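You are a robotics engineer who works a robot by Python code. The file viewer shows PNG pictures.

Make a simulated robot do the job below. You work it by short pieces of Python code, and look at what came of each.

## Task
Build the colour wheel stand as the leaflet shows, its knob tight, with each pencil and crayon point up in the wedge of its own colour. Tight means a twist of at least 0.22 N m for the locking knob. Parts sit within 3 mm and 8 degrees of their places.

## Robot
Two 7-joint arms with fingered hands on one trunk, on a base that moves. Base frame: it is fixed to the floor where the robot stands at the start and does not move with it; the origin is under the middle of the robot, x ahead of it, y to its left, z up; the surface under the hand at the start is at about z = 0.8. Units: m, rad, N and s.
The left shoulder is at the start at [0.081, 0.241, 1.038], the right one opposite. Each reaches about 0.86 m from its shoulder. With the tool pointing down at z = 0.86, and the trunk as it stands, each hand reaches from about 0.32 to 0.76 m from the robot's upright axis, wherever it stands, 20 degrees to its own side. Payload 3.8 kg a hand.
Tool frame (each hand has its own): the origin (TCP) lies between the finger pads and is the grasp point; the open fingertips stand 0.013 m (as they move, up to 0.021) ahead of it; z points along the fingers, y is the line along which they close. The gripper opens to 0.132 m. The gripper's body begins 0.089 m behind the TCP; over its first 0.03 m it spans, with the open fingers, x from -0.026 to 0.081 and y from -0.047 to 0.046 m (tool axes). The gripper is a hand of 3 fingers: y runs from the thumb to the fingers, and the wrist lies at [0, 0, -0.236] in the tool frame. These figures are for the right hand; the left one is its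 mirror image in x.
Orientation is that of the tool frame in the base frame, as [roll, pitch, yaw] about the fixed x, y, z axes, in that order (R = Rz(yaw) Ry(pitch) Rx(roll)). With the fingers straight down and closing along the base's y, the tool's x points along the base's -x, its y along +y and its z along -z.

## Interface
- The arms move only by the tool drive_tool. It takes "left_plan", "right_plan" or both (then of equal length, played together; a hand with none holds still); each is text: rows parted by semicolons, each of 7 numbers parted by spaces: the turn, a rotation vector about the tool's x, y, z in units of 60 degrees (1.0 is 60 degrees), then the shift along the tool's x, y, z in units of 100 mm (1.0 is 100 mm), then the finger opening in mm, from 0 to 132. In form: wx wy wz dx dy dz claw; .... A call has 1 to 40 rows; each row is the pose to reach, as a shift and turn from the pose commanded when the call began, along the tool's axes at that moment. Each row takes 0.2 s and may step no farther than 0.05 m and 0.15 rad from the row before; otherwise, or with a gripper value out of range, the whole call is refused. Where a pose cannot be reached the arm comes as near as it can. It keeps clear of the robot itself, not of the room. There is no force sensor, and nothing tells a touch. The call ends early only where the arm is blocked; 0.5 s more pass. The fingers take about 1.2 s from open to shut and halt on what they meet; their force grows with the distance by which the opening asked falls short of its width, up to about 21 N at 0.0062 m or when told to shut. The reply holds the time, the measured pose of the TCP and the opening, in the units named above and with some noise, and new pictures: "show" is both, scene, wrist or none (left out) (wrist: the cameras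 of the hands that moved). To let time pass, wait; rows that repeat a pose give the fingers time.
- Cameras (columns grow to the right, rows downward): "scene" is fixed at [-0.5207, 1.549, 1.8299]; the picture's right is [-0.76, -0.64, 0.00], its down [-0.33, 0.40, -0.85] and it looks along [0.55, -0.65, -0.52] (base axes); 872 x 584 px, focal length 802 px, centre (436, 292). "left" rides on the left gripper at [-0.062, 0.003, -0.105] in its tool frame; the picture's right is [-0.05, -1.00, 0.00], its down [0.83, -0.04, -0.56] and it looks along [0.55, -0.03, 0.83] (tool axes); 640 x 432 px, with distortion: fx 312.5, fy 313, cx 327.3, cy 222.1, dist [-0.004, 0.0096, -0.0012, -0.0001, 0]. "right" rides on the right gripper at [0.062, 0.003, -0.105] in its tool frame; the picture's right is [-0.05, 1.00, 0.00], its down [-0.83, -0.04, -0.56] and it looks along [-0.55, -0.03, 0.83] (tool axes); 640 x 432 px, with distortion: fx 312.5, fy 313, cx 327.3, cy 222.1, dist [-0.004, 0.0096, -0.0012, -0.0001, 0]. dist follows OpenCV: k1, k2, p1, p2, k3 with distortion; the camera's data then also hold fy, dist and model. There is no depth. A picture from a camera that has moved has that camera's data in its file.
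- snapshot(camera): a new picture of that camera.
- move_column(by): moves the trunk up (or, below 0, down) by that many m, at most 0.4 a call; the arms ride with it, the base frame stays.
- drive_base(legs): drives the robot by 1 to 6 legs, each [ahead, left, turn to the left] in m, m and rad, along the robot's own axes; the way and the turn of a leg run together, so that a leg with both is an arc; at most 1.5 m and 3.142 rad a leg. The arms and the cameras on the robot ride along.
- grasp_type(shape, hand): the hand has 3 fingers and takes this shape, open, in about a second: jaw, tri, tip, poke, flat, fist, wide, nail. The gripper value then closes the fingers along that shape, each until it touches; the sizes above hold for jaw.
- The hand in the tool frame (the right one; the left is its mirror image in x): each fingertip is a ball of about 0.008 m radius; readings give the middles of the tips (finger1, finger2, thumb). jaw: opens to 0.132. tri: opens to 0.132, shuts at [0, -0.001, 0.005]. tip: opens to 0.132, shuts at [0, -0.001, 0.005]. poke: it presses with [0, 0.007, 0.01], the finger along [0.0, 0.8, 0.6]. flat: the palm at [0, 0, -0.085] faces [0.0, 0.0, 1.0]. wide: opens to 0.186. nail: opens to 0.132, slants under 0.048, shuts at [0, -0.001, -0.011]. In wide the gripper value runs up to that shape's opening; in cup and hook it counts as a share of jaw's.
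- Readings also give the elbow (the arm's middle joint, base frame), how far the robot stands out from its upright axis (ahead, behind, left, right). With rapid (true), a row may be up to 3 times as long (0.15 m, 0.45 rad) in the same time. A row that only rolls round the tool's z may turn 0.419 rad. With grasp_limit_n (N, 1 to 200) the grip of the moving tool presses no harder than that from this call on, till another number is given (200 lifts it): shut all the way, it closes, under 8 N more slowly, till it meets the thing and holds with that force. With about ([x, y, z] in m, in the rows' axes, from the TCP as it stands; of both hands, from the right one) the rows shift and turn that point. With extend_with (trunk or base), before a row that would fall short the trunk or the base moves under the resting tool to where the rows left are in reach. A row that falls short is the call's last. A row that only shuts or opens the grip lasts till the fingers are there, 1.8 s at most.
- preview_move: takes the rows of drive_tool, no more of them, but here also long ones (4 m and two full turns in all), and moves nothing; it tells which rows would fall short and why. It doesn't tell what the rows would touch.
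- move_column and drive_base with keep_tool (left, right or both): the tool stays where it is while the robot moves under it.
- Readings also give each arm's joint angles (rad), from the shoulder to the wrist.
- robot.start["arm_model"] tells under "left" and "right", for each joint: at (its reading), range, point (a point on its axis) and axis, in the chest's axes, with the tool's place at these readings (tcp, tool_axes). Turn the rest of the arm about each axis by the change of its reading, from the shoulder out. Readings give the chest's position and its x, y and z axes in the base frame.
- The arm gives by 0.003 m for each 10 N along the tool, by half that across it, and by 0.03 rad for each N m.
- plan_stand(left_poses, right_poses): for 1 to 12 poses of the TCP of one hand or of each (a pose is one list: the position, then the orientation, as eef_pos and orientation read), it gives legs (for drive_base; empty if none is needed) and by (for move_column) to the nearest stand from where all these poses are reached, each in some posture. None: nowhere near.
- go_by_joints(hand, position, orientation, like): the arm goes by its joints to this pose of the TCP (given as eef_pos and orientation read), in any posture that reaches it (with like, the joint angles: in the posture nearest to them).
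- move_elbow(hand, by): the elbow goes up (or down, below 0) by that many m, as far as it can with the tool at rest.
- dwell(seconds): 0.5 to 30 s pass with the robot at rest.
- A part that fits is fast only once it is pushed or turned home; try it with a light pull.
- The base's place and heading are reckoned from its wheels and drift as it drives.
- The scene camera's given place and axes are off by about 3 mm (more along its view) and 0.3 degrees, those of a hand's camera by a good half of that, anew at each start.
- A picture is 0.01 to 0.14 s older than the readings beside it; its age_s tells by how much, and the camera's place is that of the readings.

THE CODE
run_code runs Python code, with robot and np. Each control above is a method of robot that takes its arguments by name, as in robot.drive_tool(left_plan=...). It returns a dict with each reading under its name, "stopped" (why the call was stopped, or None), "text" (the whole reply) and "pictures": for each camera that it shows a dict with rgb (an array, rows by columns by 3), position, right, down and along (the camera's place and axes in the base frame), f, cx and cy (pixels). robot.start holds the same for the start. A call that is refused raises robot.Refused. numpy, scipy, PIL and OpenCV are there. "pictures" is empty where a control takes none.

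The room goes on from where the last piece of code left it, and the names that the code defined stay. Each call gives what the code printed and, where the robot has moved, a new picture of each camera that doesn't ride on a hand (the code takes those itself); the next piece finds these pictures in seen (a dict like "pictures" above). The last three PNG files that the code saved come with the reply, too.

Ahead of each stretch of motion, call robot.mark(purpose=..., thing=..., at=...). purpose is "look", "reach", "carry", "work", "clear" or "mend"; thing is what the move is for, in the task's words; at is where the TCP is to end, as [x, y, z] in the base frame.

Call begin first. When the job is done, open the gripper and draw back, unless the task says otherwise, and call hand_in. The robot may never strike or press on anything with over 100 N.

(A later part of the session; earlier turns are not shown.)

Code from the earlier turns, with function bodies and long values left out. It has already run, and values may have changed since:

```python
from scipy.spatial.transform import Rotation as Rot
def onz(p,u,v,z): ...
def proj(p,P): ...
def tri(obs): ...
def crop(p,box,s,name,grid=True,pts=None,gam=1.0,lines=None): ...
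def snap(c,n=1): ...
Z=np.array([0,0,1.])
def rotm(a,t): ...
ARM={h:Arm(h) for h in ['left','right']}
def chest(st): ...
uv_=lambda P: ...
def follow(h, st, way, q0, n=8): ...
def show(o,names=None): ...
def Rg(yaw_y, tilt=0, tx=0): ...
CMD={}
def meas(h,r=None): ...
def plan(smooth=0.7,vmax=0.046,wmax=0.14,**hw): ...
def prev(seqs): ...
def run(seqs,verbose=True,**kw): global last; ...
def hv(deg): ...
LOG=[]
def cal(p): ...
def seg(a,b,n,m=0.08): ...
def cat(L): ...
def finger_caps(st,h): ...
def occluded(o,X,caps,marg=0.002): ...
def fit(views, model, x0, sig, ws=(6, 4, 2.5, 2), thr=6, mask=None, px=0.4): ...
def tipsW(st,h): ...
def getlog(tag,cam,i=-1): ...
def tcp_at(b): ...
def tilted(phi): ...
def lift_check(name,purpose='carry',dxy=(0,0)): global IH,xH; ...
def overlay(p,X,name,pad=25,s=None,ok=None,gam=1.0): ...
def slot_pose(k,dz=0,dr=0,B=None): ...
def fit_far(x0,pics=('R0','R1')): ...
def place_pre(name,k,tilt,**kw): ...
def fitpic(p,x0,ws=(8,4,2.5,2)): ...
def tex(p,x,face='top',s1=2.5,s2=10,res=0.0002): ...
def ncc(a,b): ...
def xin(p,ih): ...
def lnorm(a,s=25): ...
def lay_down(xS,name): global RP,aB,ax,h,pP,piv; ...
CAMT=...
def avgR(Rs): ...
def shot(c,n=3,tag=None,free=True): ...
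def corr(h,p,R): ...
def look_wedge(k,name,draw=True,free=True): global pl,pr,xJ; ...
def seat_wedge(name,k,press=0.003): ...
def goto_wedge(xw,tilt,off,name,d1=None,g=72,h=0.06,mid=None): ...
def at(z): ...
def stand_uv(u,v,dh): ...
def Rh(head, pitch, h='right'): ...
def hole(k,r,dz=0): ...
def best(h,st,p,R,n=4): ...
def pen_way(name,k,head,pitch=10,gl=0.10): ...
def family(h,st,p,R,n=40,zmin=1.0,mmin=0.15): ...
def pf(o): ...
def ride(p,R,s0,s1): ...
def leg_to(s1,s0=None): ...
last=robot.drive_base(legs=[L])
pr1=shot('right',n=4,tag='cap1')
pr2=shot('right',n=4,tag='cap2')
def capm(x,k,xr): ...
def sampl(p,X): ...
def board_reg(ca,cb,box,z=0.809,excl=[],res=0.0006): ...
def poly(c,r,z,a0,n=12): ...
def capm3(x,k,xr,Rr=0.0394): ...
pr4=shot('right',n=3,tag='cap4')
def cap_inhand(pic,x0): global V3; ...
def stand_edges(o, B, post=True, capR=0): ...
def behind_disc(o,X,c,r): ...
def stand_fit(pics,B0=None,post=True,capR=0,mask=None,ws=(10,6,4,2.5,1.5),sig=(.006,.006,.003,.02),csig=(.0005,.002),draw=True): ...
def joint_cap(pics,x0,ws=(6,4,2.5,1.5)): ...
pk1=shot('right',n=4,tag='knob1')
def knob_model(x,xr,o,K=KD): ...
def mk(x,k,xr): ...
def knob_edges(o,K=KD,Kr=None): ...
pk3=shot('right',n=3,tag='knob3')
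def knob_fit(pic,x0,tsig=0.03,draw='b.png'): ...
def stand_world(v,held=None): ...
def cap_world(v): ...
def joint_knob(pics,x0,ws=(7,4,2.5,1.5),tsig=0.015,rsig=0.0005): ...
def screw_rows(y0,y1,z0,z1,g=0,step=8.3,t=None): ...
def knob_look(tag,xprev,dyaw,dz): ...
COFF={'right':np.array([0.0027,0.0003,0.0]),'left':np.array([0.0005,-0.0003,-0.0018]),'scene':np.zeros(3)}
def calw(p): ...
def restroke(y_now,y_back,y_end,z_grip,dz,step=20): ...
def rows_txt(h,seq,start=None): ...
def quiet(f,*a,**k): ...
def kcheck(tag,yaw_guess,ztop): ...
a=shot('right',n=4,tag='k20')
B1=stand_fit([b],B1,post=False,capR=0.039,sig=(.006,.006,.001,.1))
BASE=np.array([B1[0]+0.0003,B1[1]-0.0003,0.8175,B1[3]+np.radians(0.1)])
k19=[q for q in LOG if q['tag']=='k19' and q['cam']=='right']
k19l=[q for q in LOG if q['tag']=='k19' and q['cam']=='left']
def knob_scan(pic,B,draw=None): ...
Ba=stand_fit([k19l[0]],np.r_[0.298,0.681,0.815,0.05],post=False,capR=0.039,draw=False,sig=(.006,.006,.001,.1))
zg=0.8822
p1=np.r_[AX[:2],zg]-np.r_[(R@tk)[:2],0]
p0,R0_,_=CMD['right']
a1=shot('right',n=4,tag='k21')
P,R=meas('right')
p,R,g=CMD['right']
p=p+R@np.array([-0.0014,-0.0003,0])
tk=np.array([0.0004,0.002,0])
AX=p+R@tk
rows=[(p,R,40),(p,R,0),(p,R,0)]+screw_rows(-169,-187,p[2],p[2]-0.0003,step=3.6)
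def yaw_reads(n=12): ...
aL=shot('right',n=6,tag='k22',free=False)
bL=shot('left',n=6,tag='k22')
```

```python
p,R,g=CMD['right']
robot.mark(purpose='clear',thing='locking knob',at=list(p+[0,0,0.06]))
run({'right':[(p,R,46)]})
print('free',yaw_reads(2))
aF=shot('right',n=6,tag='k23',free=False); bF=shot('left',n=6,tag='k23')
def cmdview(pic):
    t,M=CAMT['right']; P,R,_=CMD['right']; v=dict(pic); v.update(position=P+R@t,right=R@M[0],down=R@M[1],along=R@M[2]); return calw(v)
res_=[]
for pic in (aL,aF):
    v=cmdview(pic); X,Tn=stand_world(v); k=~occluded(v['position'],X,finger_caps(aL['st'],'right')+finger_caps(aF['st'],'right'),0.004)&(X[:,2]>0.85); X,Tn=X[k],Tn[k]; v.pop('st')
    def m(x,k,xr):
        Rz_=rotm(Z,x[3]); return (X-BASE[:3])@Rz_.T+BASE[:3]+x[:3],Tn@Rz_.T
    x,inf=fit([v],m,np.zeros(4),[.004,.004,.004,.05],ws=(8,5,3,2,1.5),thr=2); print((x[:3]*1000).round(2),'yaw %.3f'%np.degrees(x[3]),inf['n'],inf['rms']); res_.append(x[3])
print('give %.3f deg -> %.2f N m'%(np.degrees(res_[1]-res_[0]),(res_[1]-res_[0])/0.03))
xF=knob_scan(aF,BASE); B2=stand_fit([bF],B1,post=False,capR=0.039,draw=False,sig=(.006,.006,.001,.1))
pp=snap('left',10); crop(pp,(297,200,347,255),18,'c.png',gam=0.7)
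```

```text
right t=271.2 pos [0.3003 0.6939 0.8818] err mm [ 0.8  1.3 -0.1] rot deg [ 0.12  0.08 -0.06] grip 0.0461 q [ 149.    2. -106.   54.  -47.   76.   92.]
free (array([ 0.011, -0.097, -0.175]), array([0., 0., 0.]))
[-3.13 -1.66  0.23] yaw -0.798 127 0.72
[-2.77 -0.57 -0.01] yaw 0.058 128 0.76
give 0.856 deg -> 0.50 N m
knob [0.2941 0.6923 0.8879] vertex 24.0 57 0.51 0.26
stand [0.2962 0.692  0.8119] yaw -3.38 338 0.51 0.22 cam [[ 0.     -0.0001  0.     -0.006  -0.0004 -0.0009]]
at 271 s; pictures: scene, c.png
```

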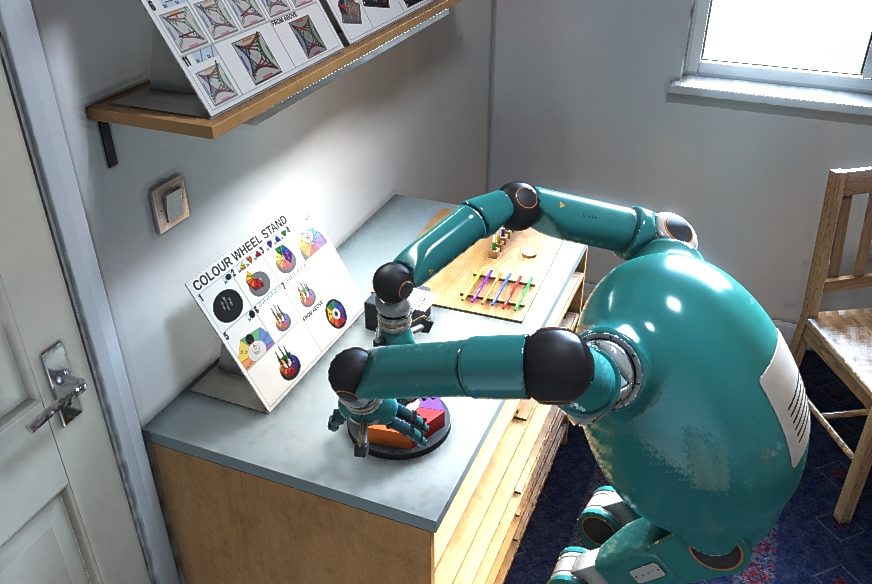

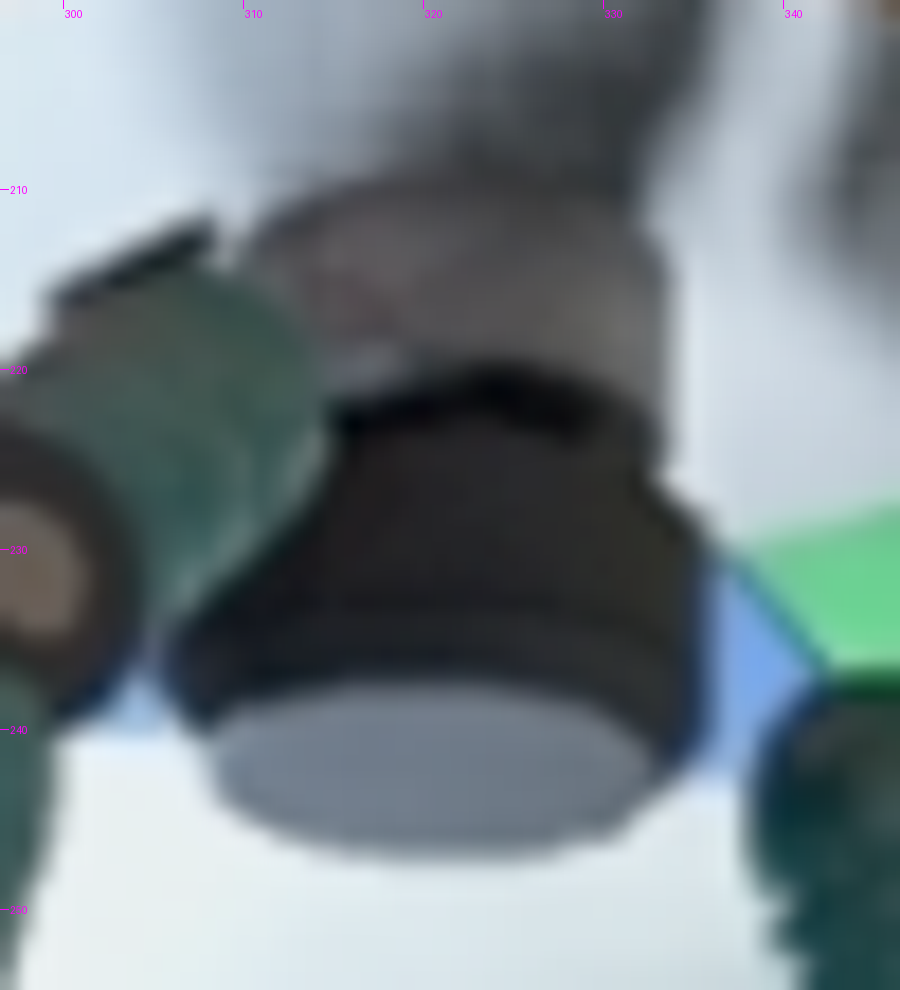

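```python
BASE=np.array([0.2969,0.6921,0.8175,np.radians(-3.4)]); COFF['right']=np.zeros(3); COFF['left']=np.array([-0.0006,-0.0002,-0.0025])
vs={n:cal(p) for n,p in dict(c1=pr1,c2=pr2,c4=pr4,k1=pk1,k3=pk3).items()}
tips={'green':{'c1':(317,202.8),'c2':(123,168),'k1':(219.5,146),'k3':(276,178.5),'c4':(179,169)},
'red':{'c1':(311.5,171),'c2':(113,120),'k1':(266,117),'k3':(315,160),'c4':(175,126)},
'blue':{'c1':(313,133.8),'c2':(113,65),'k1':(325.5,95.5),'k3':(360,146.5),'c4':(180,76)},
'orange':{'c1':(302,99.8),'k1':(372,62.5),'k3':(394.5,123),'c4':(171.5,24)},
'purple':{'c1':(299.5,57.3),'k1':(432,32),'k3':(438.5,105)},
'yellow':{'c1':(291.5,11.5),'k3':(481.5,83.5)}}
PT={}
for n,d_ in tips.items():
    X,e=tri([(vs[k],*uv) for k,uv in d_.items()]); PT[n]=X; print(n,X,uv_(X),np.abs(e).max().round(1))
crop(pr1,(0,0,200,240),4.5,'a.png')
```

```text
green [0.4086 0.0789 0.8204] [ 0.4136 -0.0461  0.8204] 1.2
red [0.435  0.0893 0.8211] [ 0.4418 -0.0441  0.8211] 1.7
blue [0.4631 0.0949 0.8211] [ 0.4703 -0.0471  0.8211] 1.4
orange [0.4838 0.1061 0.8205] [ 0.4934 -0.0425  0.8205] 1.3
purple [0.5082 0.1136 0.8208] [ 0.519  -0.0427  0.8208] 1.4
yellow [0.5302 0.1226 0.8221] [ 0.5427 -0.0407  0.8221] 0.9
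at 271 s; pictures: a.png
```

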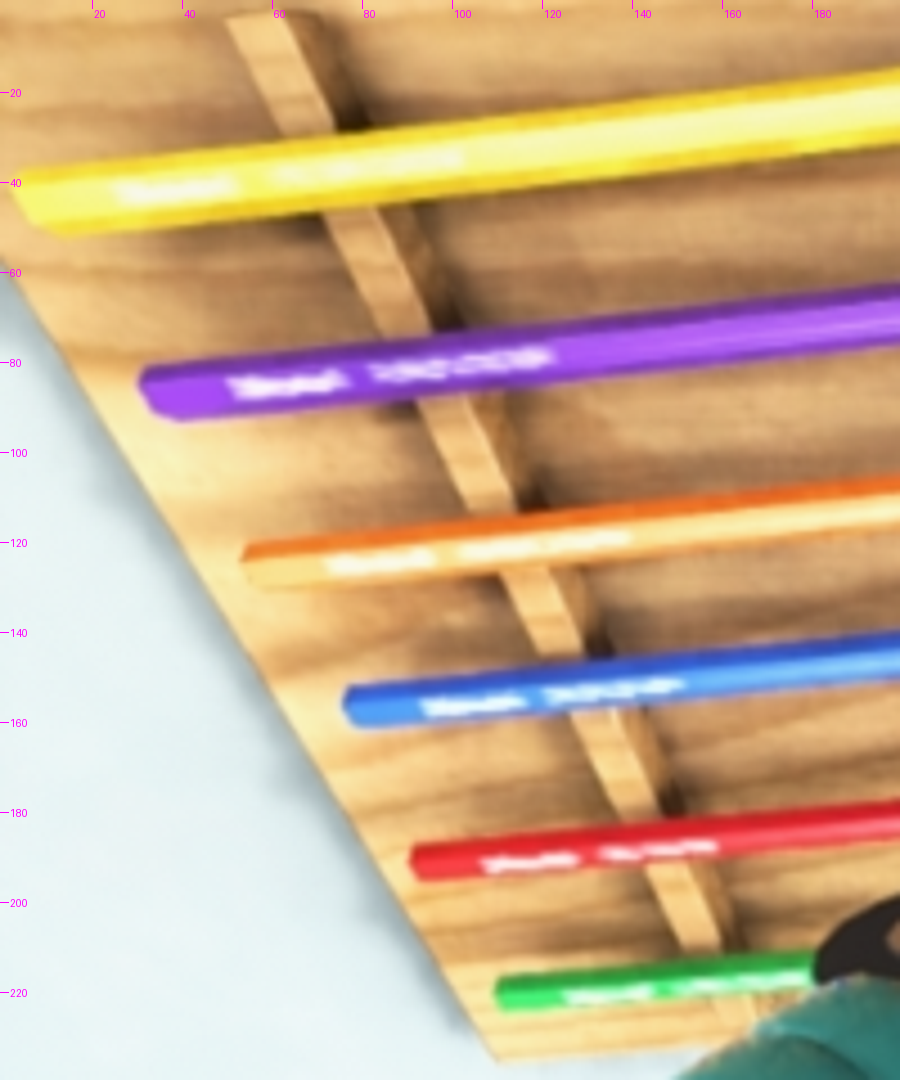

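```python
c1=vs['c1']; ZP=0.8212
bl={'green':(110.5,220),'red':(92,191),'blue':(77.5,156.5),'orange':(55.5,125.3),'purple':(33.5,86.7),'yellow':(7,44.5)}
PB={}
for n in bl:
    PB[n]=onz(c1,*bl[n],ZP); t_=onz(c1,*tips[n]['c1'],ZP); d_=t_-PB[n]; print(n,PB[n],uv_(PB[n]),'len %.4f'%np.linalg.norm(d_),'head %.1f'%(np.degrees(np.arctan2(d_[1],d_[0]))%360),'tip diff',((t_-PT[n])*1000).round(1))
for uv in [(65,22),(105,110),(156,205),(229,5),(257,120),(273,190)]: print('rail',uv_(onz(c1,*uv,0.8175)))
print('widths',[np.linalg.norm(onz(c1,*a,ZP)-onz(c1,*b,ZP)).round(4) for a,b in [((200,14.5),(201,31)),((200,62),(201,75.7))]])
print(last['right_joint angles'],np.degrees(last['right_joint angles']).round(0))
```

```text
green [0.3495 0.2433 0.8212] [0.406  0.1283 0.8212] len 0.1749 head 289.8 tip diff [ 0.3 -0.2  0.8]
red [0.3751 0.2539 0.8212] [0.4336 0.1308 0.8212] len 0.1753 head 290.0 tip diff [ 0.  -0.2  0.1]
blue [0.4032 0.2595 0.8212] [0.4622 0.1279 0.8212] len 0.1757 head 289.9 tip diff [-0.  -0.5  0.1]
orange [0.4241 0.2699 0.8212] [0.4852 0.1316 0.8212] len 0.1739 head 290.0 tip diff [-0.1  0.3  0.7]
purple [0.4478 0.2778 0.8212] [0.5101 0.1321 0.8212] len 0.1754 head 290.1 tip diff [-0.3 -0.5  0.4]
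yellow [0.4698 0.2865 0.8212] [0.5337 0.1339 0.8212] len 0.1750 head 290.1 tip diff [-0.3 -0.3 -0.9]
rail [0.5436 0.0956 0.8175]
rail [0.4929 0.0952 0.8175]
rail [0.4164 0.0873 0.8175]
rail [ 0.5473 -0.0043  0.8175]
rail [ 0.4808 -0.0088  0.8175]
rail [ 0.4253 -0.0117  0.8175]
widths [np.float64(0.0083), np.float64(0.0079)]
[2.602, 0.033, -1.845, 0.941, -0.826, 1.318, 1.599] [ 149.    2. -106.   54.  -47.   76.   92.]
at 271 s; pictures: none, as the robot has not moved
```

```python
PD=hv(290.0); PD=np.r_[PD[:2],0]; PU=np.cross(Z,PD); print(PD,PU)   # PU: toward the far side
PITCH=10; GL=0.10; HEAD=120
PK={'green':0,'yellow':1,'orange':2,'red':3,'purple':4,'blue':5}
def pick_pose(n,roll=0):
    R=rotm(PD,np.radians(roll))@Rg(200,PITCH); c=PB[n]+PD*GL
    return c-R@[0,0,0.0048],R
def ins_pose(k,h_end,back=0,head=HEAD):
    R=Rh(head,PITCH); c=hole(k,0.049,h_end+GL)-np.r_[hv(head)[:2],0]*back
    return c-R@[0,0,0.0048],R
def fkw(h,q,st=None):
    pc,Rc=chest(st or last['robot x, y, heading']); t,R,P,A=ARM[h].fk(q); return pc+Rc@t,Rc@R,P@Rc.T+pc
def ikw(h,p,R,q0,st=None,cen=0.0,it=30):
    pc,Rc=chest(st or last['robot x, y, heading']); return ARM[h].ik(Rc.T@(np.array(p)-pc),Rc.T@R,q0,it=it,cen=cen)
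qn=np.array(last['right_joint angles']); print('model err',fkw('right',qn)[0]-meas('right')[0])
pp_,Rp_=pick_pose('yellow'); p0=CMD['right'][0]
o=follow('right',last['robot x, y, heading'],[(p0+[0,0,0.06],Rg(173)),(np.array([0.43,0.4,0.95]),Rg(190,5)),(pp_+[0,0,0.03],Rp_),(pp_,Rp_),(pp_+[0,0,0.09],Rp_)],qn); show(o)
ql_=o[-1][0]
dpen=np.array([np.cos(np.radians(PITCH)),0,-np.sin(np.radians(PITCH))])
def sweep2(qa,qb,n=11):
    for s in np.linspace(0,1,n):
        t,R,P=fkw('right',qa+(qb-qa)*s); c=t+R@[0,0,0.005]; print('%.1f'%s,'tcp',t.round(3),'blunt',(c-R@dpen*GL).round(3),'point',(c+R@dpen*0.075).round(2),'wrist',P[5].round(2),'elbow',P[3].round(2))
pv,Rv=ins_pose(1,0.055,0.10); qv,e,m=ikw('right',pv,Rv,np.radians([137,35,-118,90,-135,-45,-35])); print(np.degrees(qv).round(0),e,m)
sweep2(ql_,qv)
show(follow('right',last['robot x, y, heading'],[ins_pose(1,0.05),ins_pose(1,-0.025)],qv))
```

```text
[ 0.342  -0.9397  0.    ] [ 0.9397  0.342  -0.    ]
model err [ 0.0012 -0.0013 -0.0013]
    0 [144.   3. -84.  50. -66.  91.  95.] m 0.40 e 0.000 [0.26 0.4  1.16]
    1 [132.  60. -82.  98. -69.  87.  69.] m 0.45 e 0.000 [0.35 0.09 1.17]
    2 [111.  85. -80.  94. -71.  81.  25.] m 0.50 e 0.000 [ 0.29 -0.04  1.11]
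    3 [106.  84. -79.  94. -73.  78.  25.] m 0.60 e 0.000 [ 0.3  -0.04  1.1 ]
    4 [118.  85. -79.  92. -68.  88.  26.] m 0.47 e 0.000 [ 0.29 -0.04  1.13]
[ 141.   39. -121.   79. -137.  -56.  -28.] 2.2580174550996354e-16 0.4483235051137071
0.0 tcp [0.504 0.192 0.916] blunt [0.47  0.287 0.911] point [0.53 0.12 0.91] wrist [0.52 0.15 1.15] elbow [ 0.29 -0.04  1.13]
0.1 tcp [0.563 0.239 0.908] blunt [0.519 0.329 0.899] point [0.6  0.17 0.91] wrist [0.53 0.19 1.13] elbow [ 0.31 -0.02  1.13]
0.2 tcp [0.613 0.29  0.913] blunt [0.56  0.374 0.895] point [0.66 0.23 0.92] wrist [0.53 0.22 1.12] elbow [0.32 0.   1.13]
0.3 tcp [0.65  0.347 0.93 ] blunt [0.589 0.421 0.9  ] point [0.7  0.29 0.95] wrist [0.53 0.25 1.11] elbow [0.33 0.03 1.14]
0.4 tcp [0.669 0.409 0.955] blunt [0.604 0.471 0.911] point [0.72 0.37 0.98] wrist [0.53 0.28 1.1 ] elbow [0.34 0.05 1.14]
0.5 tcp [0.665 0.473 0.984] blunt [0.601 0.522 0.923] point [0.72 0.44 1.03] wrist [0.53 0.31 1.09] elbow [0.35 0.08 1.15]
0.6 tcp [0.638 0.536 1.009] blunt [0.58  0.57  0.934] point [0.69 0.52 1.06] wrist [0.52 0.34 1.08] elbow [0.36 0.1  1.15]
0.7 tcp [0.589 0.59  1.026] blunt [0.543 0.611 0.939] point [0.63 0.58 1.09] wrist [0.52 0.37 1.07] elbow [0.36 0.13 1.16]
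0.8 tcp [0.524 0.629 1.032] blunt [0.493 0.641 0.937] point [0.55 0.63 1.1 ] wrist [0.51 0.39 1.06] elbow [0.36 0.16 1.16]
0.9 tcp [0.45  0.647 1.026] blunt [0.434 0.654 0.926] point [0.46 0.65 1.1 ] wrist [0.5  0.42 1.06] elbow [0.36 0.18 1.17]
1.0 tcp [0.376 0.642 1.01 ] blunt [0.374 0.647 0.909] point [0.37 0.65 1.08] wrist [0.49 0.44 1.05] elbow [0.35 0.21 1.18]
    0 [ 140.   28. -116.   75. -133.  -47.  -28.] m 0.46 e 0.000 [0.34 0.27 1.17]
    1 [ 133.   24. -118.   72. -132.  -47.  -36.] m 0.51 e 0.000 [0.35 0.28 1.12]
at 271 s; pictures: none, as the robot has not moved
```

```python
for qs in ([136,66,-96,112,-95,45,0],[140,62,-100,118,-100,40,-5],[138,70,-95,122,-100,42,5]):
    qs=np.radians(qs); print(np.degrees(qs)); t,R,P=fkw('right',qs); print('rot from pick deg',np.degrees(Rot.from_matrix(R@Rp_.T).magnitude()).round(0)); sweep2(qs,qv,6)
    show(follow('right',last['robot x, y, heading'],[(pp_+[0,0,0.07],Rp_),(t,R)],o[3][0]))
```

```text
[136.  66. -96. 112. -95.  45.   0.]
rot from pick deg 84.0
0.0 tcp [0.483 0.475 0.944] blunt [0.401 0.49  0.888] point [0.55 0.47 0.98] wrist [0.4  0.35 1.13] elbow [0.34 0.06 1.18]
0.2 tcp [0.508 0.544 0.971] blunt [0.436 0.554 0.901] point [0.56 0.54 1.02] wrist [0.42 0.37 1.11] elbow [0.34 0.09 1.18]
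0.4 tcp [0.506 0.6   0.999] blunt [0.449 0.605 0.915] point [0.55 0.6  1.06] wrist [0.44 0.39 1.09] elbow [0.35 0.12 1.18]
0.6 tcp [0.478 0.638 1.018] blunt [0.44  0.641 0.924] point [0.51 0.64 1.09] wrist [0.46 0.41 1.07] elbow [0.35 0.15 1.18]
0.8 tcp [0.431 0.654 1.022] blunt [0.412 0.656 0.922] point [0.44 0.66 1.09] wrist [0.48 0.43 1.06] elbow [0.35 0.18 1.18]
1.0 tcp [0.376 0.642 1.01 ] blunt [0.374 0.647 0.909] point [0.37 0.65 1.08] wrist [0.49 0.44 1.05] elbow [0.35 0.21 1.18]
    0 [115.  85. -78.  93. -69.  86.  26.] m 0.51 e 0.000 [ 0.29 -0.04  1.12]
    1 [ 116.   64.  -70.  112. -102.   61.   -3.] m 0.55 e 0.000 [0.35 0.06 1.1 ]
[ 140.   62. -100.  118. -100.   40.   -5.]
rot from pick deg 101.0
0.0 tcp [0.428 0.511 0.936] blunt [0.353 0.501 0.869] point [0.49 0.52 0.98] wrist [0.36 0.38 1.12] elbow [0.34 0.09 1.19]
0.2 tcp [0.45  0.574 0.962] blunt [0.387 0.566 0.884] point [0.5  0.59 1.02] wrist [0.39 0.39 1.1 ] elbow [0.34 0.11 1.19]
0.4 tcp [0.455 0.62  0.989] blunt [0.406 0.614 0.9  ] point [0.49 0.63 1.05] wrist [0.42 0.41 1.08] elbow [0.35 0.14 1.19]
0.6 tcp [0.441 0.648 1.008] blunt [0.408 0.644 0.912] point [0.46 0.66 1.08] wrist [0.44 0.42 1.07] elbow [0.35 0.16 1.19]
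0.8 tcp [0.412 0.656 1.015] blunt [0.396 0.656 0.916] point [0.42 0.66 1.09] wrist [0.47 0.43 1.06] elbow [0.35 0.19 1.18]
1.0 tcp [0.376 0.642 1.01 ] blunt [0.374 0.647 0.909] point [0.37 0.65 1.08] wrist [0.49 0.44 1.05] elbow [0.35 0.21 1.18]
    0 [115.  85. -78.  93. -69.  86.  26.] m 0.51 e 0.000 [ 0.29 -0.04  1.12]
    1 [ 116.   60.  -70.  118. -105.   60.  -11.] m 0.44 e 0.000 [0.36 0.08 1.1 ]
[ 138.   70.  -95.  122. -100.   42.    5.]
rot from pick deg 90.0
0.0 tcp [0.435 0.48  0.965] blunt [0.354 0.491 0.905] point [0.5  0.48 1.  ] wrist [0.36 0.34 1.14] elbow [0.32 0.04 1.19]
0.2 tcp [0.459 0.548 0.988] blunt [0.387 0.555 0.918] point [0.52 0.55 1.04] wrist [0.39 0.36 1.12] elbow [0.34 0.08 1.19]
0.4 tcp [0.464 0.6   1.01 ] blunt [0.406 0.603 0.927] point [0.51 0.61 1.07] wrist [0.42 0.38 1.1 ] elbow [0.35 0.11 1.19]
0.6 tcp [0.449 0.635 1.023] blunt [0.409 0.636 0.93 ] point [0.48 0.64 1.09] wrist [0.45 0.4  1.08] elbow [0.35 0.14 1.18]
0.8 tcp [0.416 0.65  1.023] blunt [0.396 0.651 0.924] point [0.43 0.66 1.1 ] wrist [0.47 0.42 1.06] elbow [0.35 0.18 1.18]
1.0 tcp [0.376 0.642 1.01 ] blunt [0.374 0.647 0.909] point [0.37 0.65 1.08] wrist [0.49 0.44 1.05] elbow [0.35 0.21 1.18]
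    0 [115.  85. -78.  93. -69.  86.  26.] m 0.51 e 0.000 [ 0.29 -0.04  1.12]
    1 [ 115.   67.  -66.  122. -104.   58.    1.] m 0.39 e 0.000 [0.35 0.04 1.11]
at 271 s; pictures: none, as the robot has not moved
```

```python
def rod_edges(o,a,d,s0,s1,r,n):
    # silhouette of a rod a+s*d seen from o
    w=o-a; w=w-d*(w@d); D=np.linalg.norm(w); w/=D; e=np.cross(d,w); c=r/D; s_=np.sqrt(1-c*c)
    return [seg(a+d*s0+r*(w*c+sg*e*s_),a+d*s1+r*(w*c+sg*e*s_),n,0.0) for sg in (1,-1)]
def end_edge(o,a,d,r,n=5):
    # outline of the flat end at a (rod runs along +d)
    w=o-a; seen_end=(w@d)<0; w=w-d*(w@d); w/=np.linalg.norm(w); e=np.cross(d,w); t=np.radians(np.linspace(-40,40,n)); sg=-1 if seen_end else 1
    return a+r*(sg*np.cos(t)[:,None]*w+np.sin(t)[:,None]*e),(-sg*np.sin(t)[:,None]*w+np.cos(t)[:,None]*e)
PDIR={n:PD.copy() for n in PB}
def rack_fit(pic,names,draw='a.png'):
    v=cal(pic); o=v['position']; out={}; pts=[]
    for n in names:
        def m(x,k,xr):
            d=rotm(Z,x[2])@PDIR[n]; a=PB[n]+PDIR[n]*GL+PU*x[0]+PD*x[1]-d*GL
            return cat(rod_edges(o,a,d,0.004,0.145,0.0039,40)+[end_edge(o,a,d,0.0036)])
        x,inf=fit([v],m,np.zeros(3),[.004,.003,.04],ws=(8,5,3,2),thr=3)
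        d=rotm(Z,x[2])@PDIR[n]; PB[n]=PB[n]+PDIR[n]*GL+PU*x[0]+PD*x[1]-d*GL; PDIR[n]=d
        print(n,'lat %.2f along %.2f yaw %.2f'%(x[0]*1e3,x[1]*1e3,np.degrees(x[2])),'u %.4f'%((PB[n]+d*GL)@PU),inf['n'],inf['rms'])
        pts.append(proj(v,m(np.zeros(3),0,0)[0])[inf['M'][0][2]])
    if draw: crop(pic,(140,0,520,400),2.6,draw,pts=np.vstack(pts))
def pick_pose(n,off=0,h=0):
    d=PDIR[n]; R=Rg(np.degrees(np.arctan2(d[1],d[0]))-90,PITCH); c=PB[n]+d*GL+PU*off+Z*h
    return c-R@[0,0,0.0048],R
p0,R0_,_=CMD['right']; ph,Rh_=pick_pose('yellow',0.0022,0.025)
sq=plan(right=[(p0+[0,0,0.05],R0_,40),(np.array([0.42,0.42,0.95]),Rg(190,5),25),(ph+[-0.008,0.025,0.045],Rh_,13),(ph,Rh_,13,0.025)],vmax=0.044,smooth=0.7)
prev(sq)
robot.mark(purpose='reach',thing='yellow pencil',at=list(pick_pose('yellow')[0]))
run(sq)
py1=shot('right',n=4,tag='py1'); rack_fit(py1,['yellow','purple','orange','blue']); print(last['right_fingertips'])
```

```text
rows 18 | every row is in reach
right fingertips at the last pose, as now bent (base frame): [[0.482, 0.172, 0.843], [0.473, 0.194, 0.848], [0.536, 0.205, 0.846]]
right t=275.3 pos [0.5065 0.1934 0.8501] err mm [ 0.2  0.9 -0.8] rot deg [ 0.01  0.04 -0.07] grip 0.0133 q [ 133.   83. -112.   93.  -61.   69.   20.]
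yellow lat -0.32 along -0.35 yaw 0.27 u 0.5391 71 0.16
purple lat -0.70 along 0.28 yaw 0.29 u 0.5151 37 0.19
orange lat -0.89 along -0.00 yaw -0.28 u 0.4900 23 0.59
blue lat -0.89 along 0.00 yaw 0.23 u 0.4668 31 1.34
[[0.0124, 0.0136, 0.0047], [-0.0117, 0.013, 0.0057], [-0.001, -0.0164, 0.0041]]
at 275 s; pictures: scene, a.png
```

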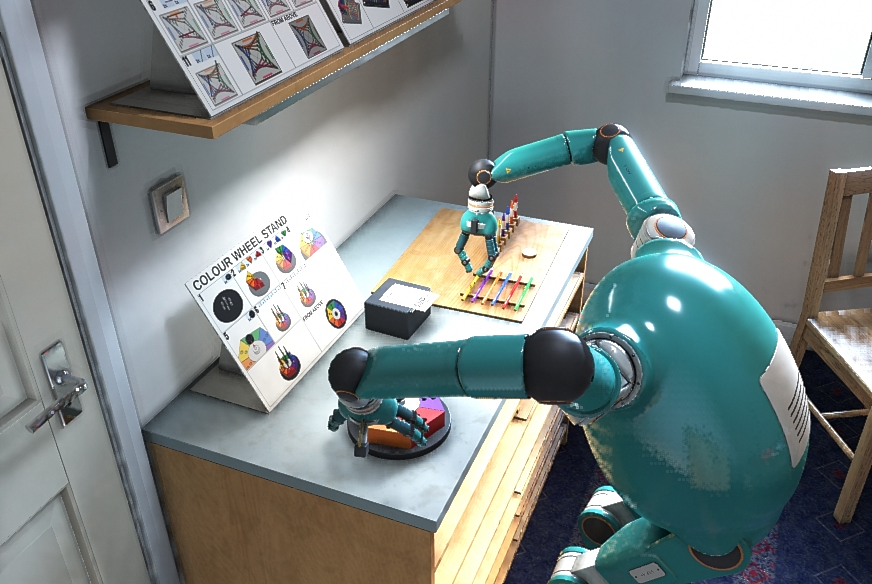

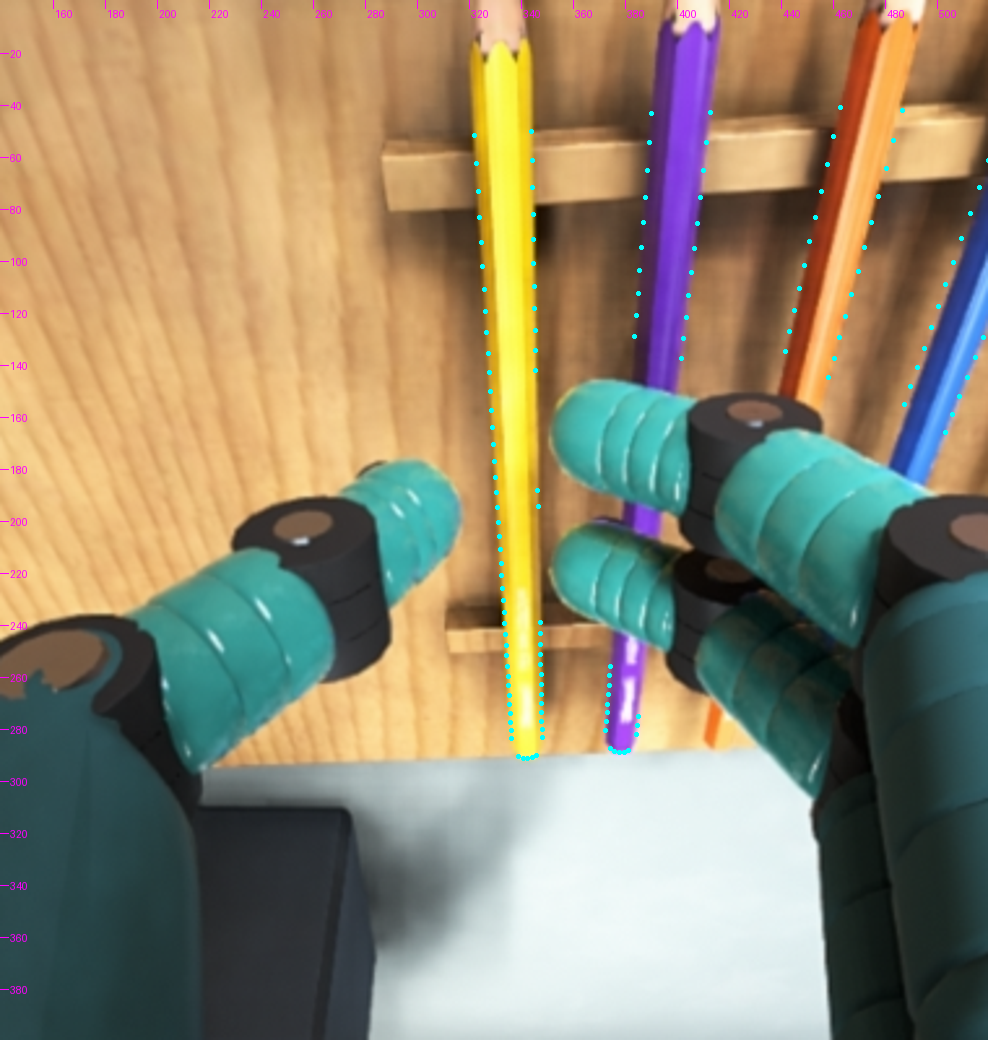

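```python
def grab_pencil(n,off,g0,off2,g1,N=10):
    robot.mark(purpose='reach',thing=n+' pencil',at=list(pick_pose(n,off2)[0]))
    rows=[(*pick_pose(n,off,0.015),g0),(*pick_pose(n,off,0.008),g0),(*pick_pose(n,off,0.004),g0),(*pick_pose(n,off2,0.0),g1)]
    rows.append((rows[-1][0],rows[-1][1],0)); run({'right':rows},grasp_limit_n=N)
grab_pencil('yellow',0.0022,13,0.003,9)
py2=shot('right',n=3,tag='py2',free=False); print(last['right_fingertips']); crop(py2,(140,0,520,400),2.6,'a.png')
```

```text
right t=276.9 pos [0.5068 0.194  0.8231] err mm [ 0.1  1.  -2.8] rot deg [0.14 0.02 0.11] grip 0.0097 q [ 130.   82. -112.   93.  -62.   66.   19.]
[[0.0125, 0.0104, 0.0035], [-0.0126, 0.0102, 0.0035], [0.0001, -0.0102, 0.0025]]
at 277 s; pictures: scene, a.png
```

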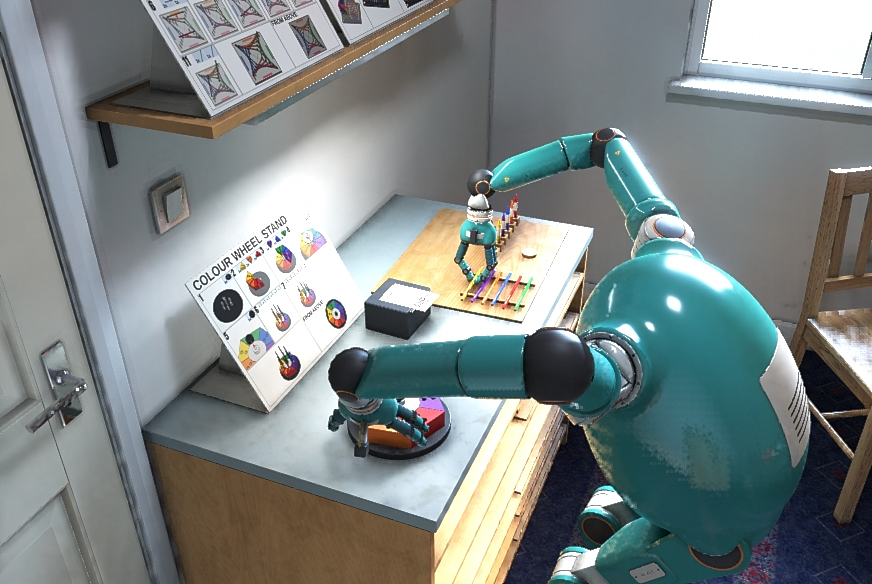

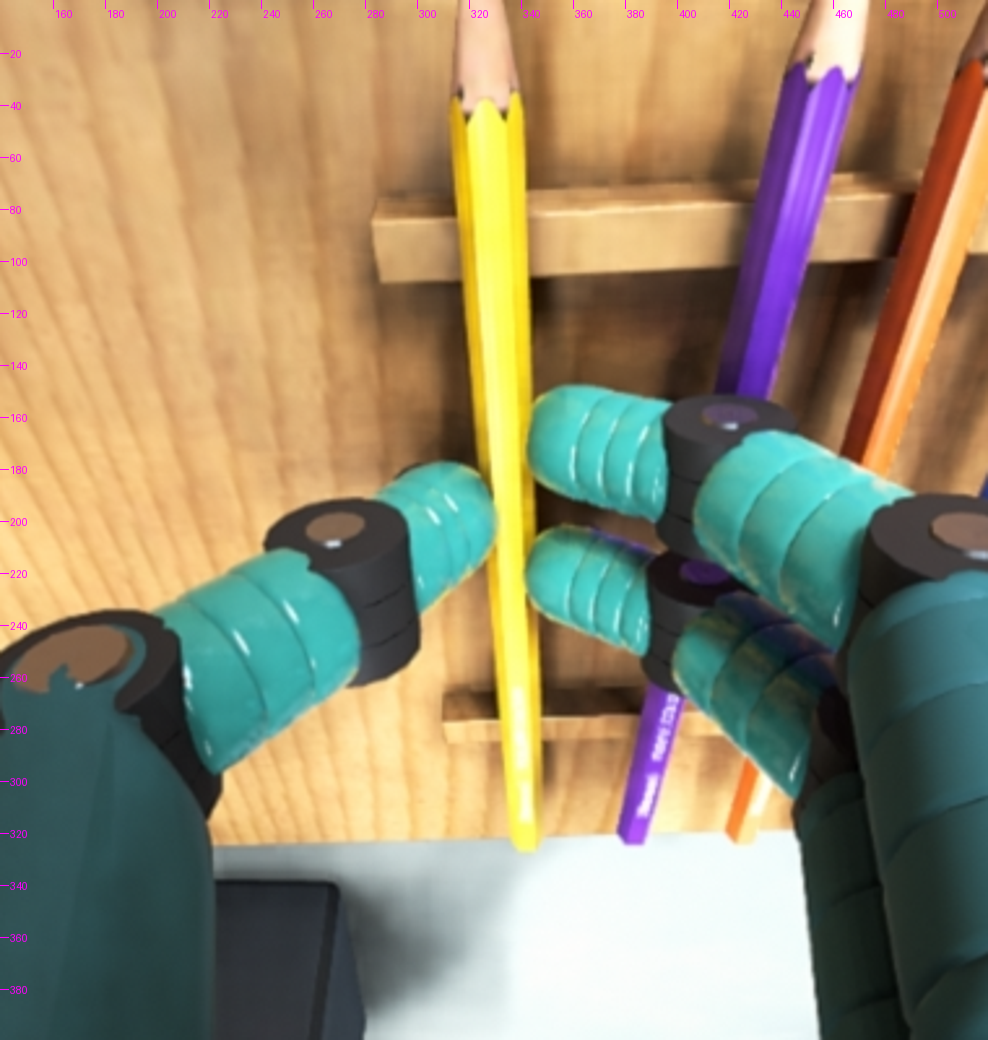

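```python
p,R,g=CMD['right']
robot.mark(purpose='carry',thing='yellow pencil',at=list(ins_pose(1,-0.025)[0]))
run(plan(right=[(p+[0,0,0.012],R,0,0.01),(p+[0,0.005,0.055],R,0,0.028)],smooth=0.4))
py3=shot('right',n=3,tag='py3'); print(last['right_fingertips'])
def pen_inhand(pic,x0=None,zsig=0.001,draw='a.png'):
    # x: y at grip, z at grip, yaw, pitch, length to the blunt end (tool frame)
    v=cal(pic); P,R=meas('right',pic['st']); o=v['position']; v.pop('st'); caps=finger_caps(pic['st'],'right')
    x0=np.array([0,0.0045,0,np.radians(PITCH),GL]) if x0 is None else x0
    def ad(x):
        d=np.array([np.cos(x[3])*np.cos(x[2]),np.sin(x[2]),-np.sin(x[3])*np.cos(x[2])]); return np.array([0,x[0],x[1]])-d*x[4],d
    def m(x,k,xr):
        a,d=ad(x); a,d=P+R@a,R@d; return cat(rod_edges(o,a,d,0.004,0.07,0.0039,24)+rod_edges(o,a,d,0.125,0.148,0.0039,12)+[end_edge(o,a,d,0.0036)])
    x,inf=fit([v],m,x0,[.002,zsig,.05,.04,.0015],ws=(10,6,4,2.5),thr=3)
    a,d=ad(x); print('pencil in hand: y %.2f z %.2f yaw %.2f pitch %.2f len %.1f'%(x[0]*1e3,x[1]*1e3,np.degrees(x[2]),np.degrees(x[3]),x[4]*1e3),'end',(a*1e3).round(1),inf['n'],inf['rms'])
    if draw: crop(pic,(200,0,460,400),2.6,draw,pts=proj(v,m(x,0,x)[0])[inf['M'][0][2]])
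    return a,d,x
ia,idr,ix=pen_inhand(py2,draw='b.png'); ia,idr,ix=pen_inhand(py3)
```

```text
right t=278.4 pos [0.5079 0.1992 0.8799] err mm [ 1.2  1.2 -1. ] rot deg [0.14 0.02 0.11] grip 0.0 q [ 136.   83. -112.   92.  -60.   74.   20.]
[[0.0112, 0.0056, 0.0042], [-0.0127, 0.0042, 0.0054], [0.0, -0.0046, 0.0037]]
pencil in hand: y 0.68 z 2.04 yaw -0.56 pitch 10.54 len 98.6 end [-97.    1.7  20.1] 77 0.17
pencil in hand: y -0.00 z 4.50 yaw 0.00 pitch 10.00 len 100.0 end [-98.5  -0.   21.9] 51 1.55
at 278 s; pictures: scene, b.png, a.png
```

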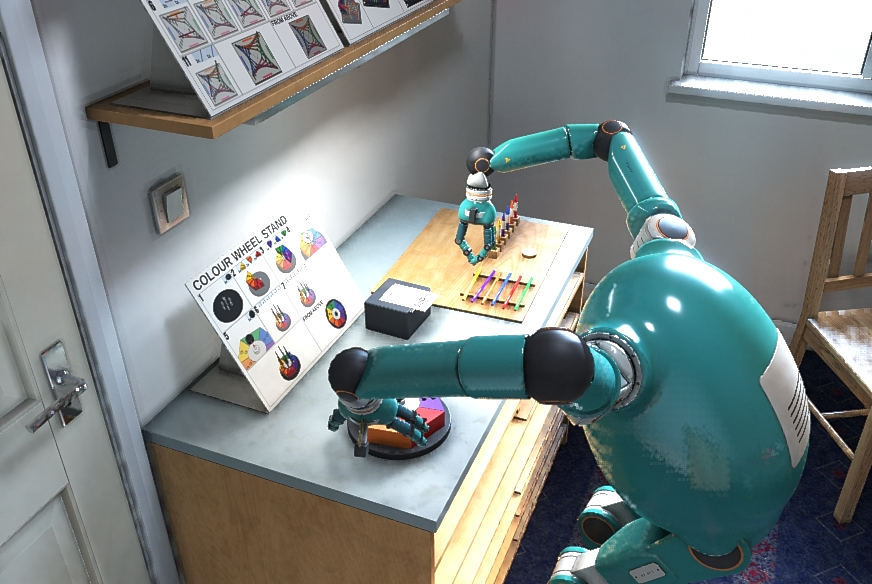

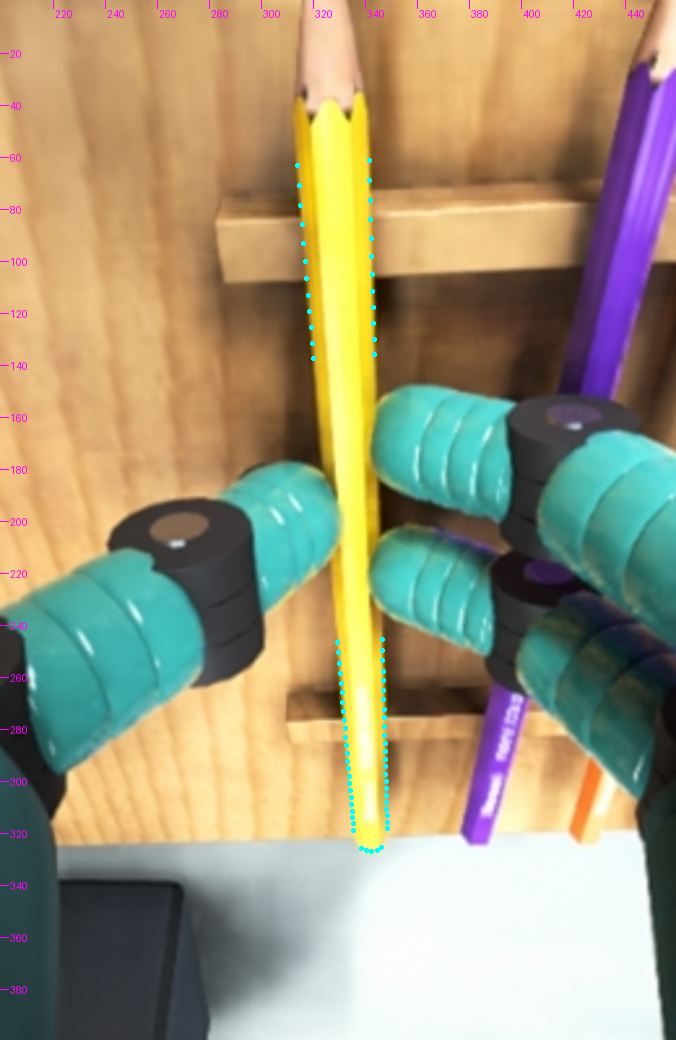

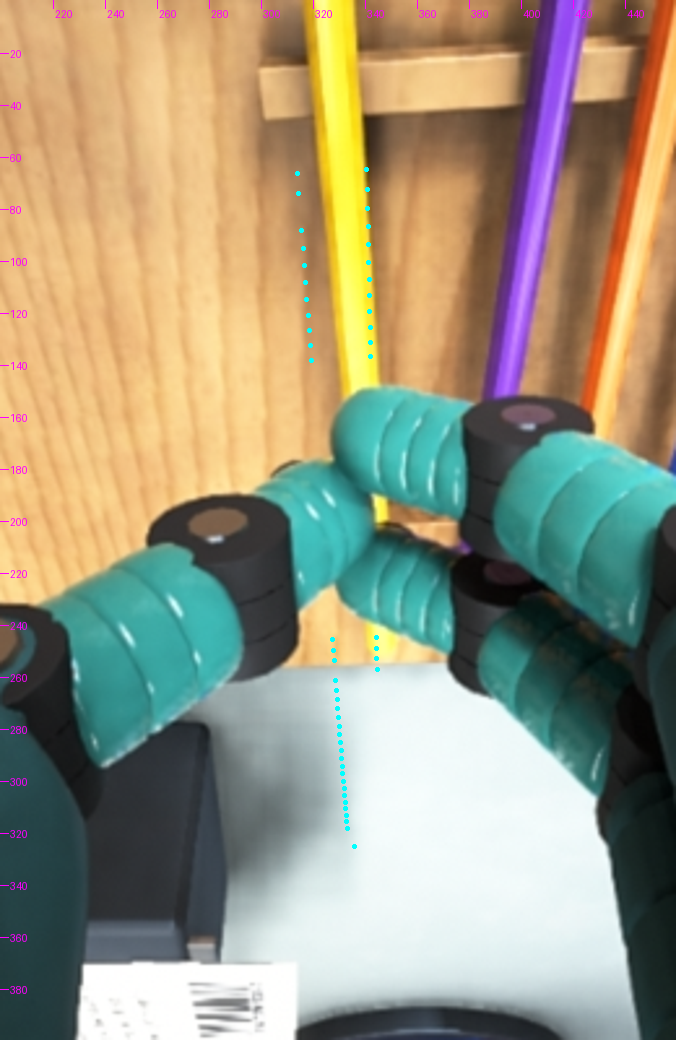

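```python
crop(py1,(275,0,425,100),7,'a.png'); crop(py2,(275,20,425,270),4.2,'b.png'); crop(py3,(275,0,425,100),7,'c.png')
for q in (py1,py2,py3): print([np.round(a,4) for a in q['raw'][::2]], q['st']['right_eef_pos'])
print(last['text'][:900])
```

```text
[array([0.5055, 0.1923, 0.8495]), array([0.5065, 0.1934, 0.8501]), array([0.5063, 0.1925, 0.8509])] [0.506  0.1928 0.8505]
[array([0.506 , 0.1931, 0.8246]), array([0.5068, 0.194 , 0.8231]), array([0.5067, 0.193 , 0.8259])] [0.5064 0.1936 0.8239]
[array([0.5077, 0.1978, 0.8814]), array([0.5079, 0.1992, 0.8799]), array([0.5067, 0.198 , 0.8809])] [0.5071 0.1984 0.8809]
clock: 278.4
left_eef_pos: [0.2005, 0.8448, 0.9452]
left_orientation: [3.141, -0.526, -1.01]
left_grip_width: 0.1315
left_shape: jaw
left_fingertips: [[-0.012, 0.0738, 0.0052], [0.011, 0.074, 0.0047], [-0.0002, -0.0753, 0.0044]]
left_joint angles: [1.077, 2.438, -0.899, 2.014, -0.367, 1.042, 0.103]
left_elbow: [-0.135, 0.8667, 1.2499]
right_eef_pos: [0.5079, 0.1992, 0.8799]
right_orientation: [-3.141, 0.177, -1.215]
right_grip_width: 0.0
right_shape: jaw
right_fingertips: [[0.0112, 0.0056, 0.0042], [-0.0127, 0.0042, 0.0054], [0.0, -0.0046, 0.0037]]
right_joint angles: [2.382, 1.442, -1.948, 1.604, -1.044, 1.283, 0.351]
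right_elbow: [0.2886, -0.0195, 1.1691]
right joints allow a turn about the tool's z of: [2.793, -3.316]
trunk travel left (down, up): [-0.35, 0.132]
robot x, y, heading: [-0.0839, 0.3802, 0.21]
stands out: [0.601, 0.28, 0.57, 0.548]
chest position: [-0.0422, 0.3906, 1.0502
at 278 s; pictures: a.png, b.png, c.png
```

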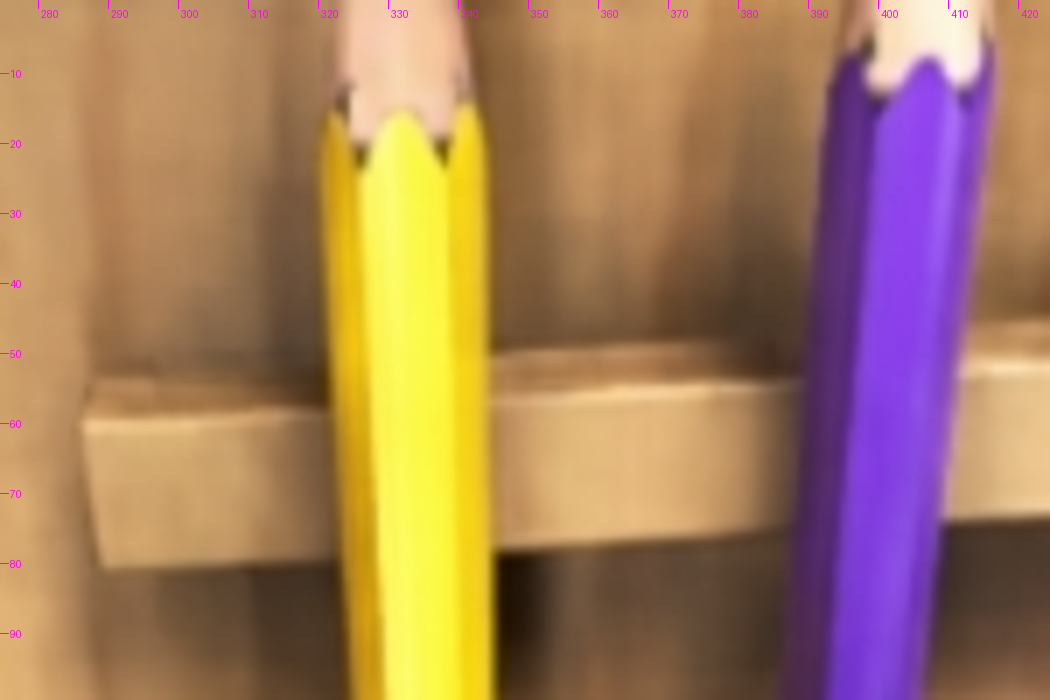

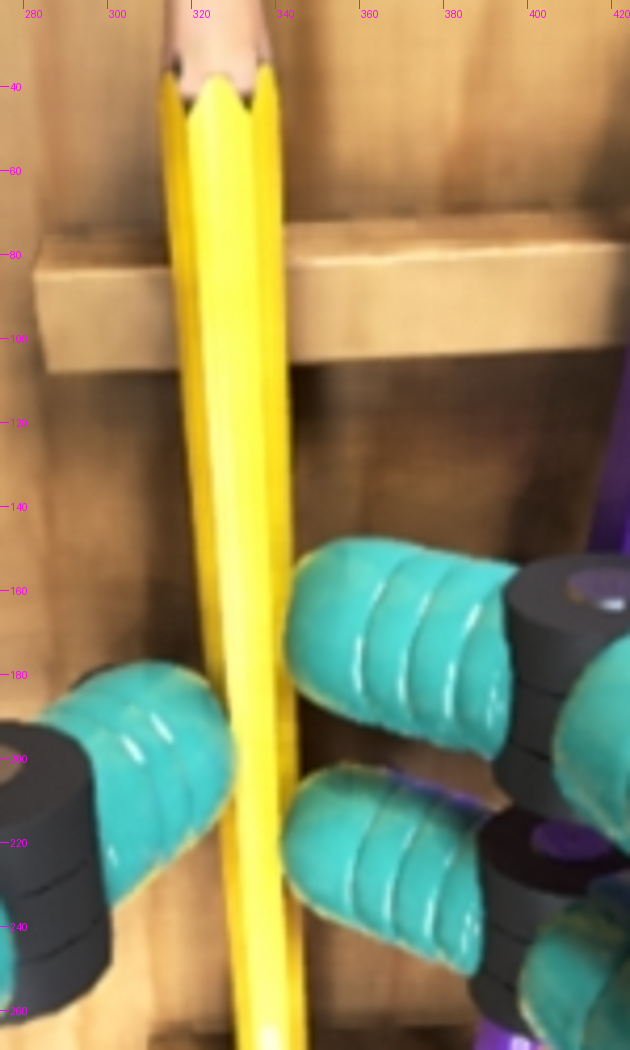

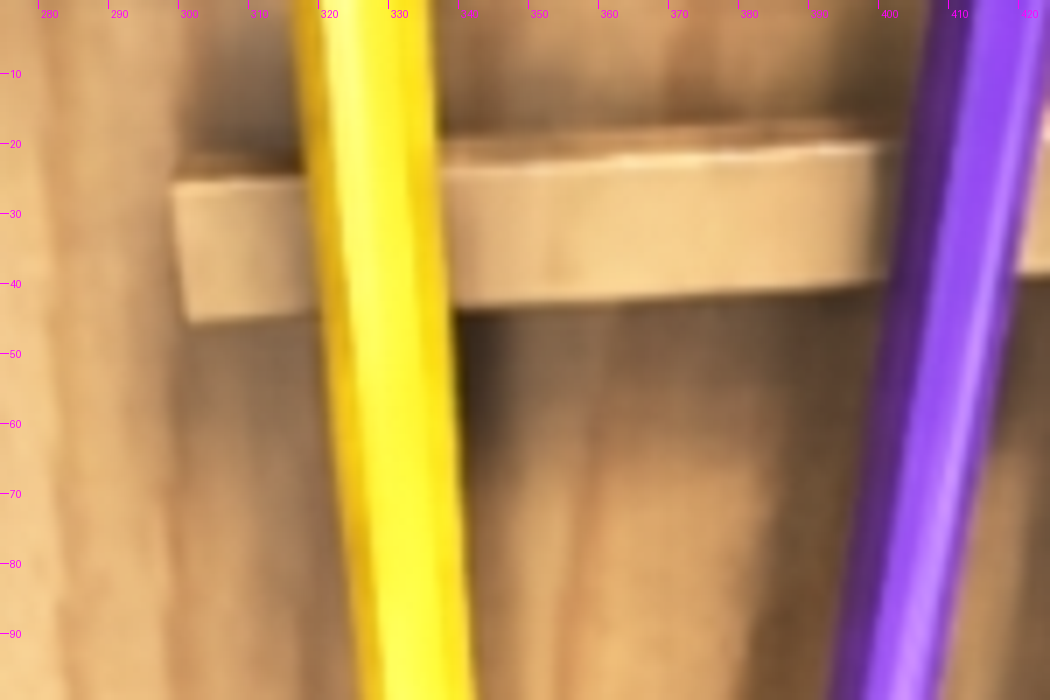

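```python
v1,v2,v3=cal(py1),cal(py2),cal(py3)
for uv in [((286.3,60),(282.8,84),(299,26)),((289,80.3),(286,108),(301.5,45.5))]:
    print(tri([(v1,*uv[0]),(v2,*uv[1]),(v3,*uv[2])]))
crop(py1,(295,220,365,260),12,'a.png'); crop(py2,(295,255,365,335),12,'b.png')
P,R=meas('right',py2['st'])
def ball(v,c,r):
    w=c-v['position']; D=np.linalg.norm(w); w/=D; e1=np.cross(w,[1,0,0]); e1/=np.linalg.norm(e1); e2=np.cross(w,e1); t=np.linspace(0,2*np.pi,40)
    return proj(v,c-w*r*r/D+r*np.sqrt(1-(r/D)**2)*(np.cos(t)[:,None]*e1+np.sin(t)[:,None]*e2))
T_=tipsW(py2['st'],'right'); print(T_)
crop(py2,(285,135,395,255),8,'c.png',pts=np.vstack([ball(v2,T_[0],0.008),ball(v2,T_[1],0.008),ball(v2,T_[2],0.0088)]))
```

```text
(array([0.5343, 0.161 , 0.8127]), [array([0.7494, 0.1843]), array([-0.196 ,  0.0692]), array([-0.5026, -0.2302])])
(array([0.5316, 0.1678, 0.8141]), [array([0.9603, 0.7044]), array([ 0.0677, -0.1197]), array([-0.8728, -0.5631])])
[[0.5007 0.179  0.8182]
 [0.4923 0.2022 0.8226]
 [0.5158 0.1974 0.8214]]
at 278 s; pictures: a.png, b.png, c.png
```

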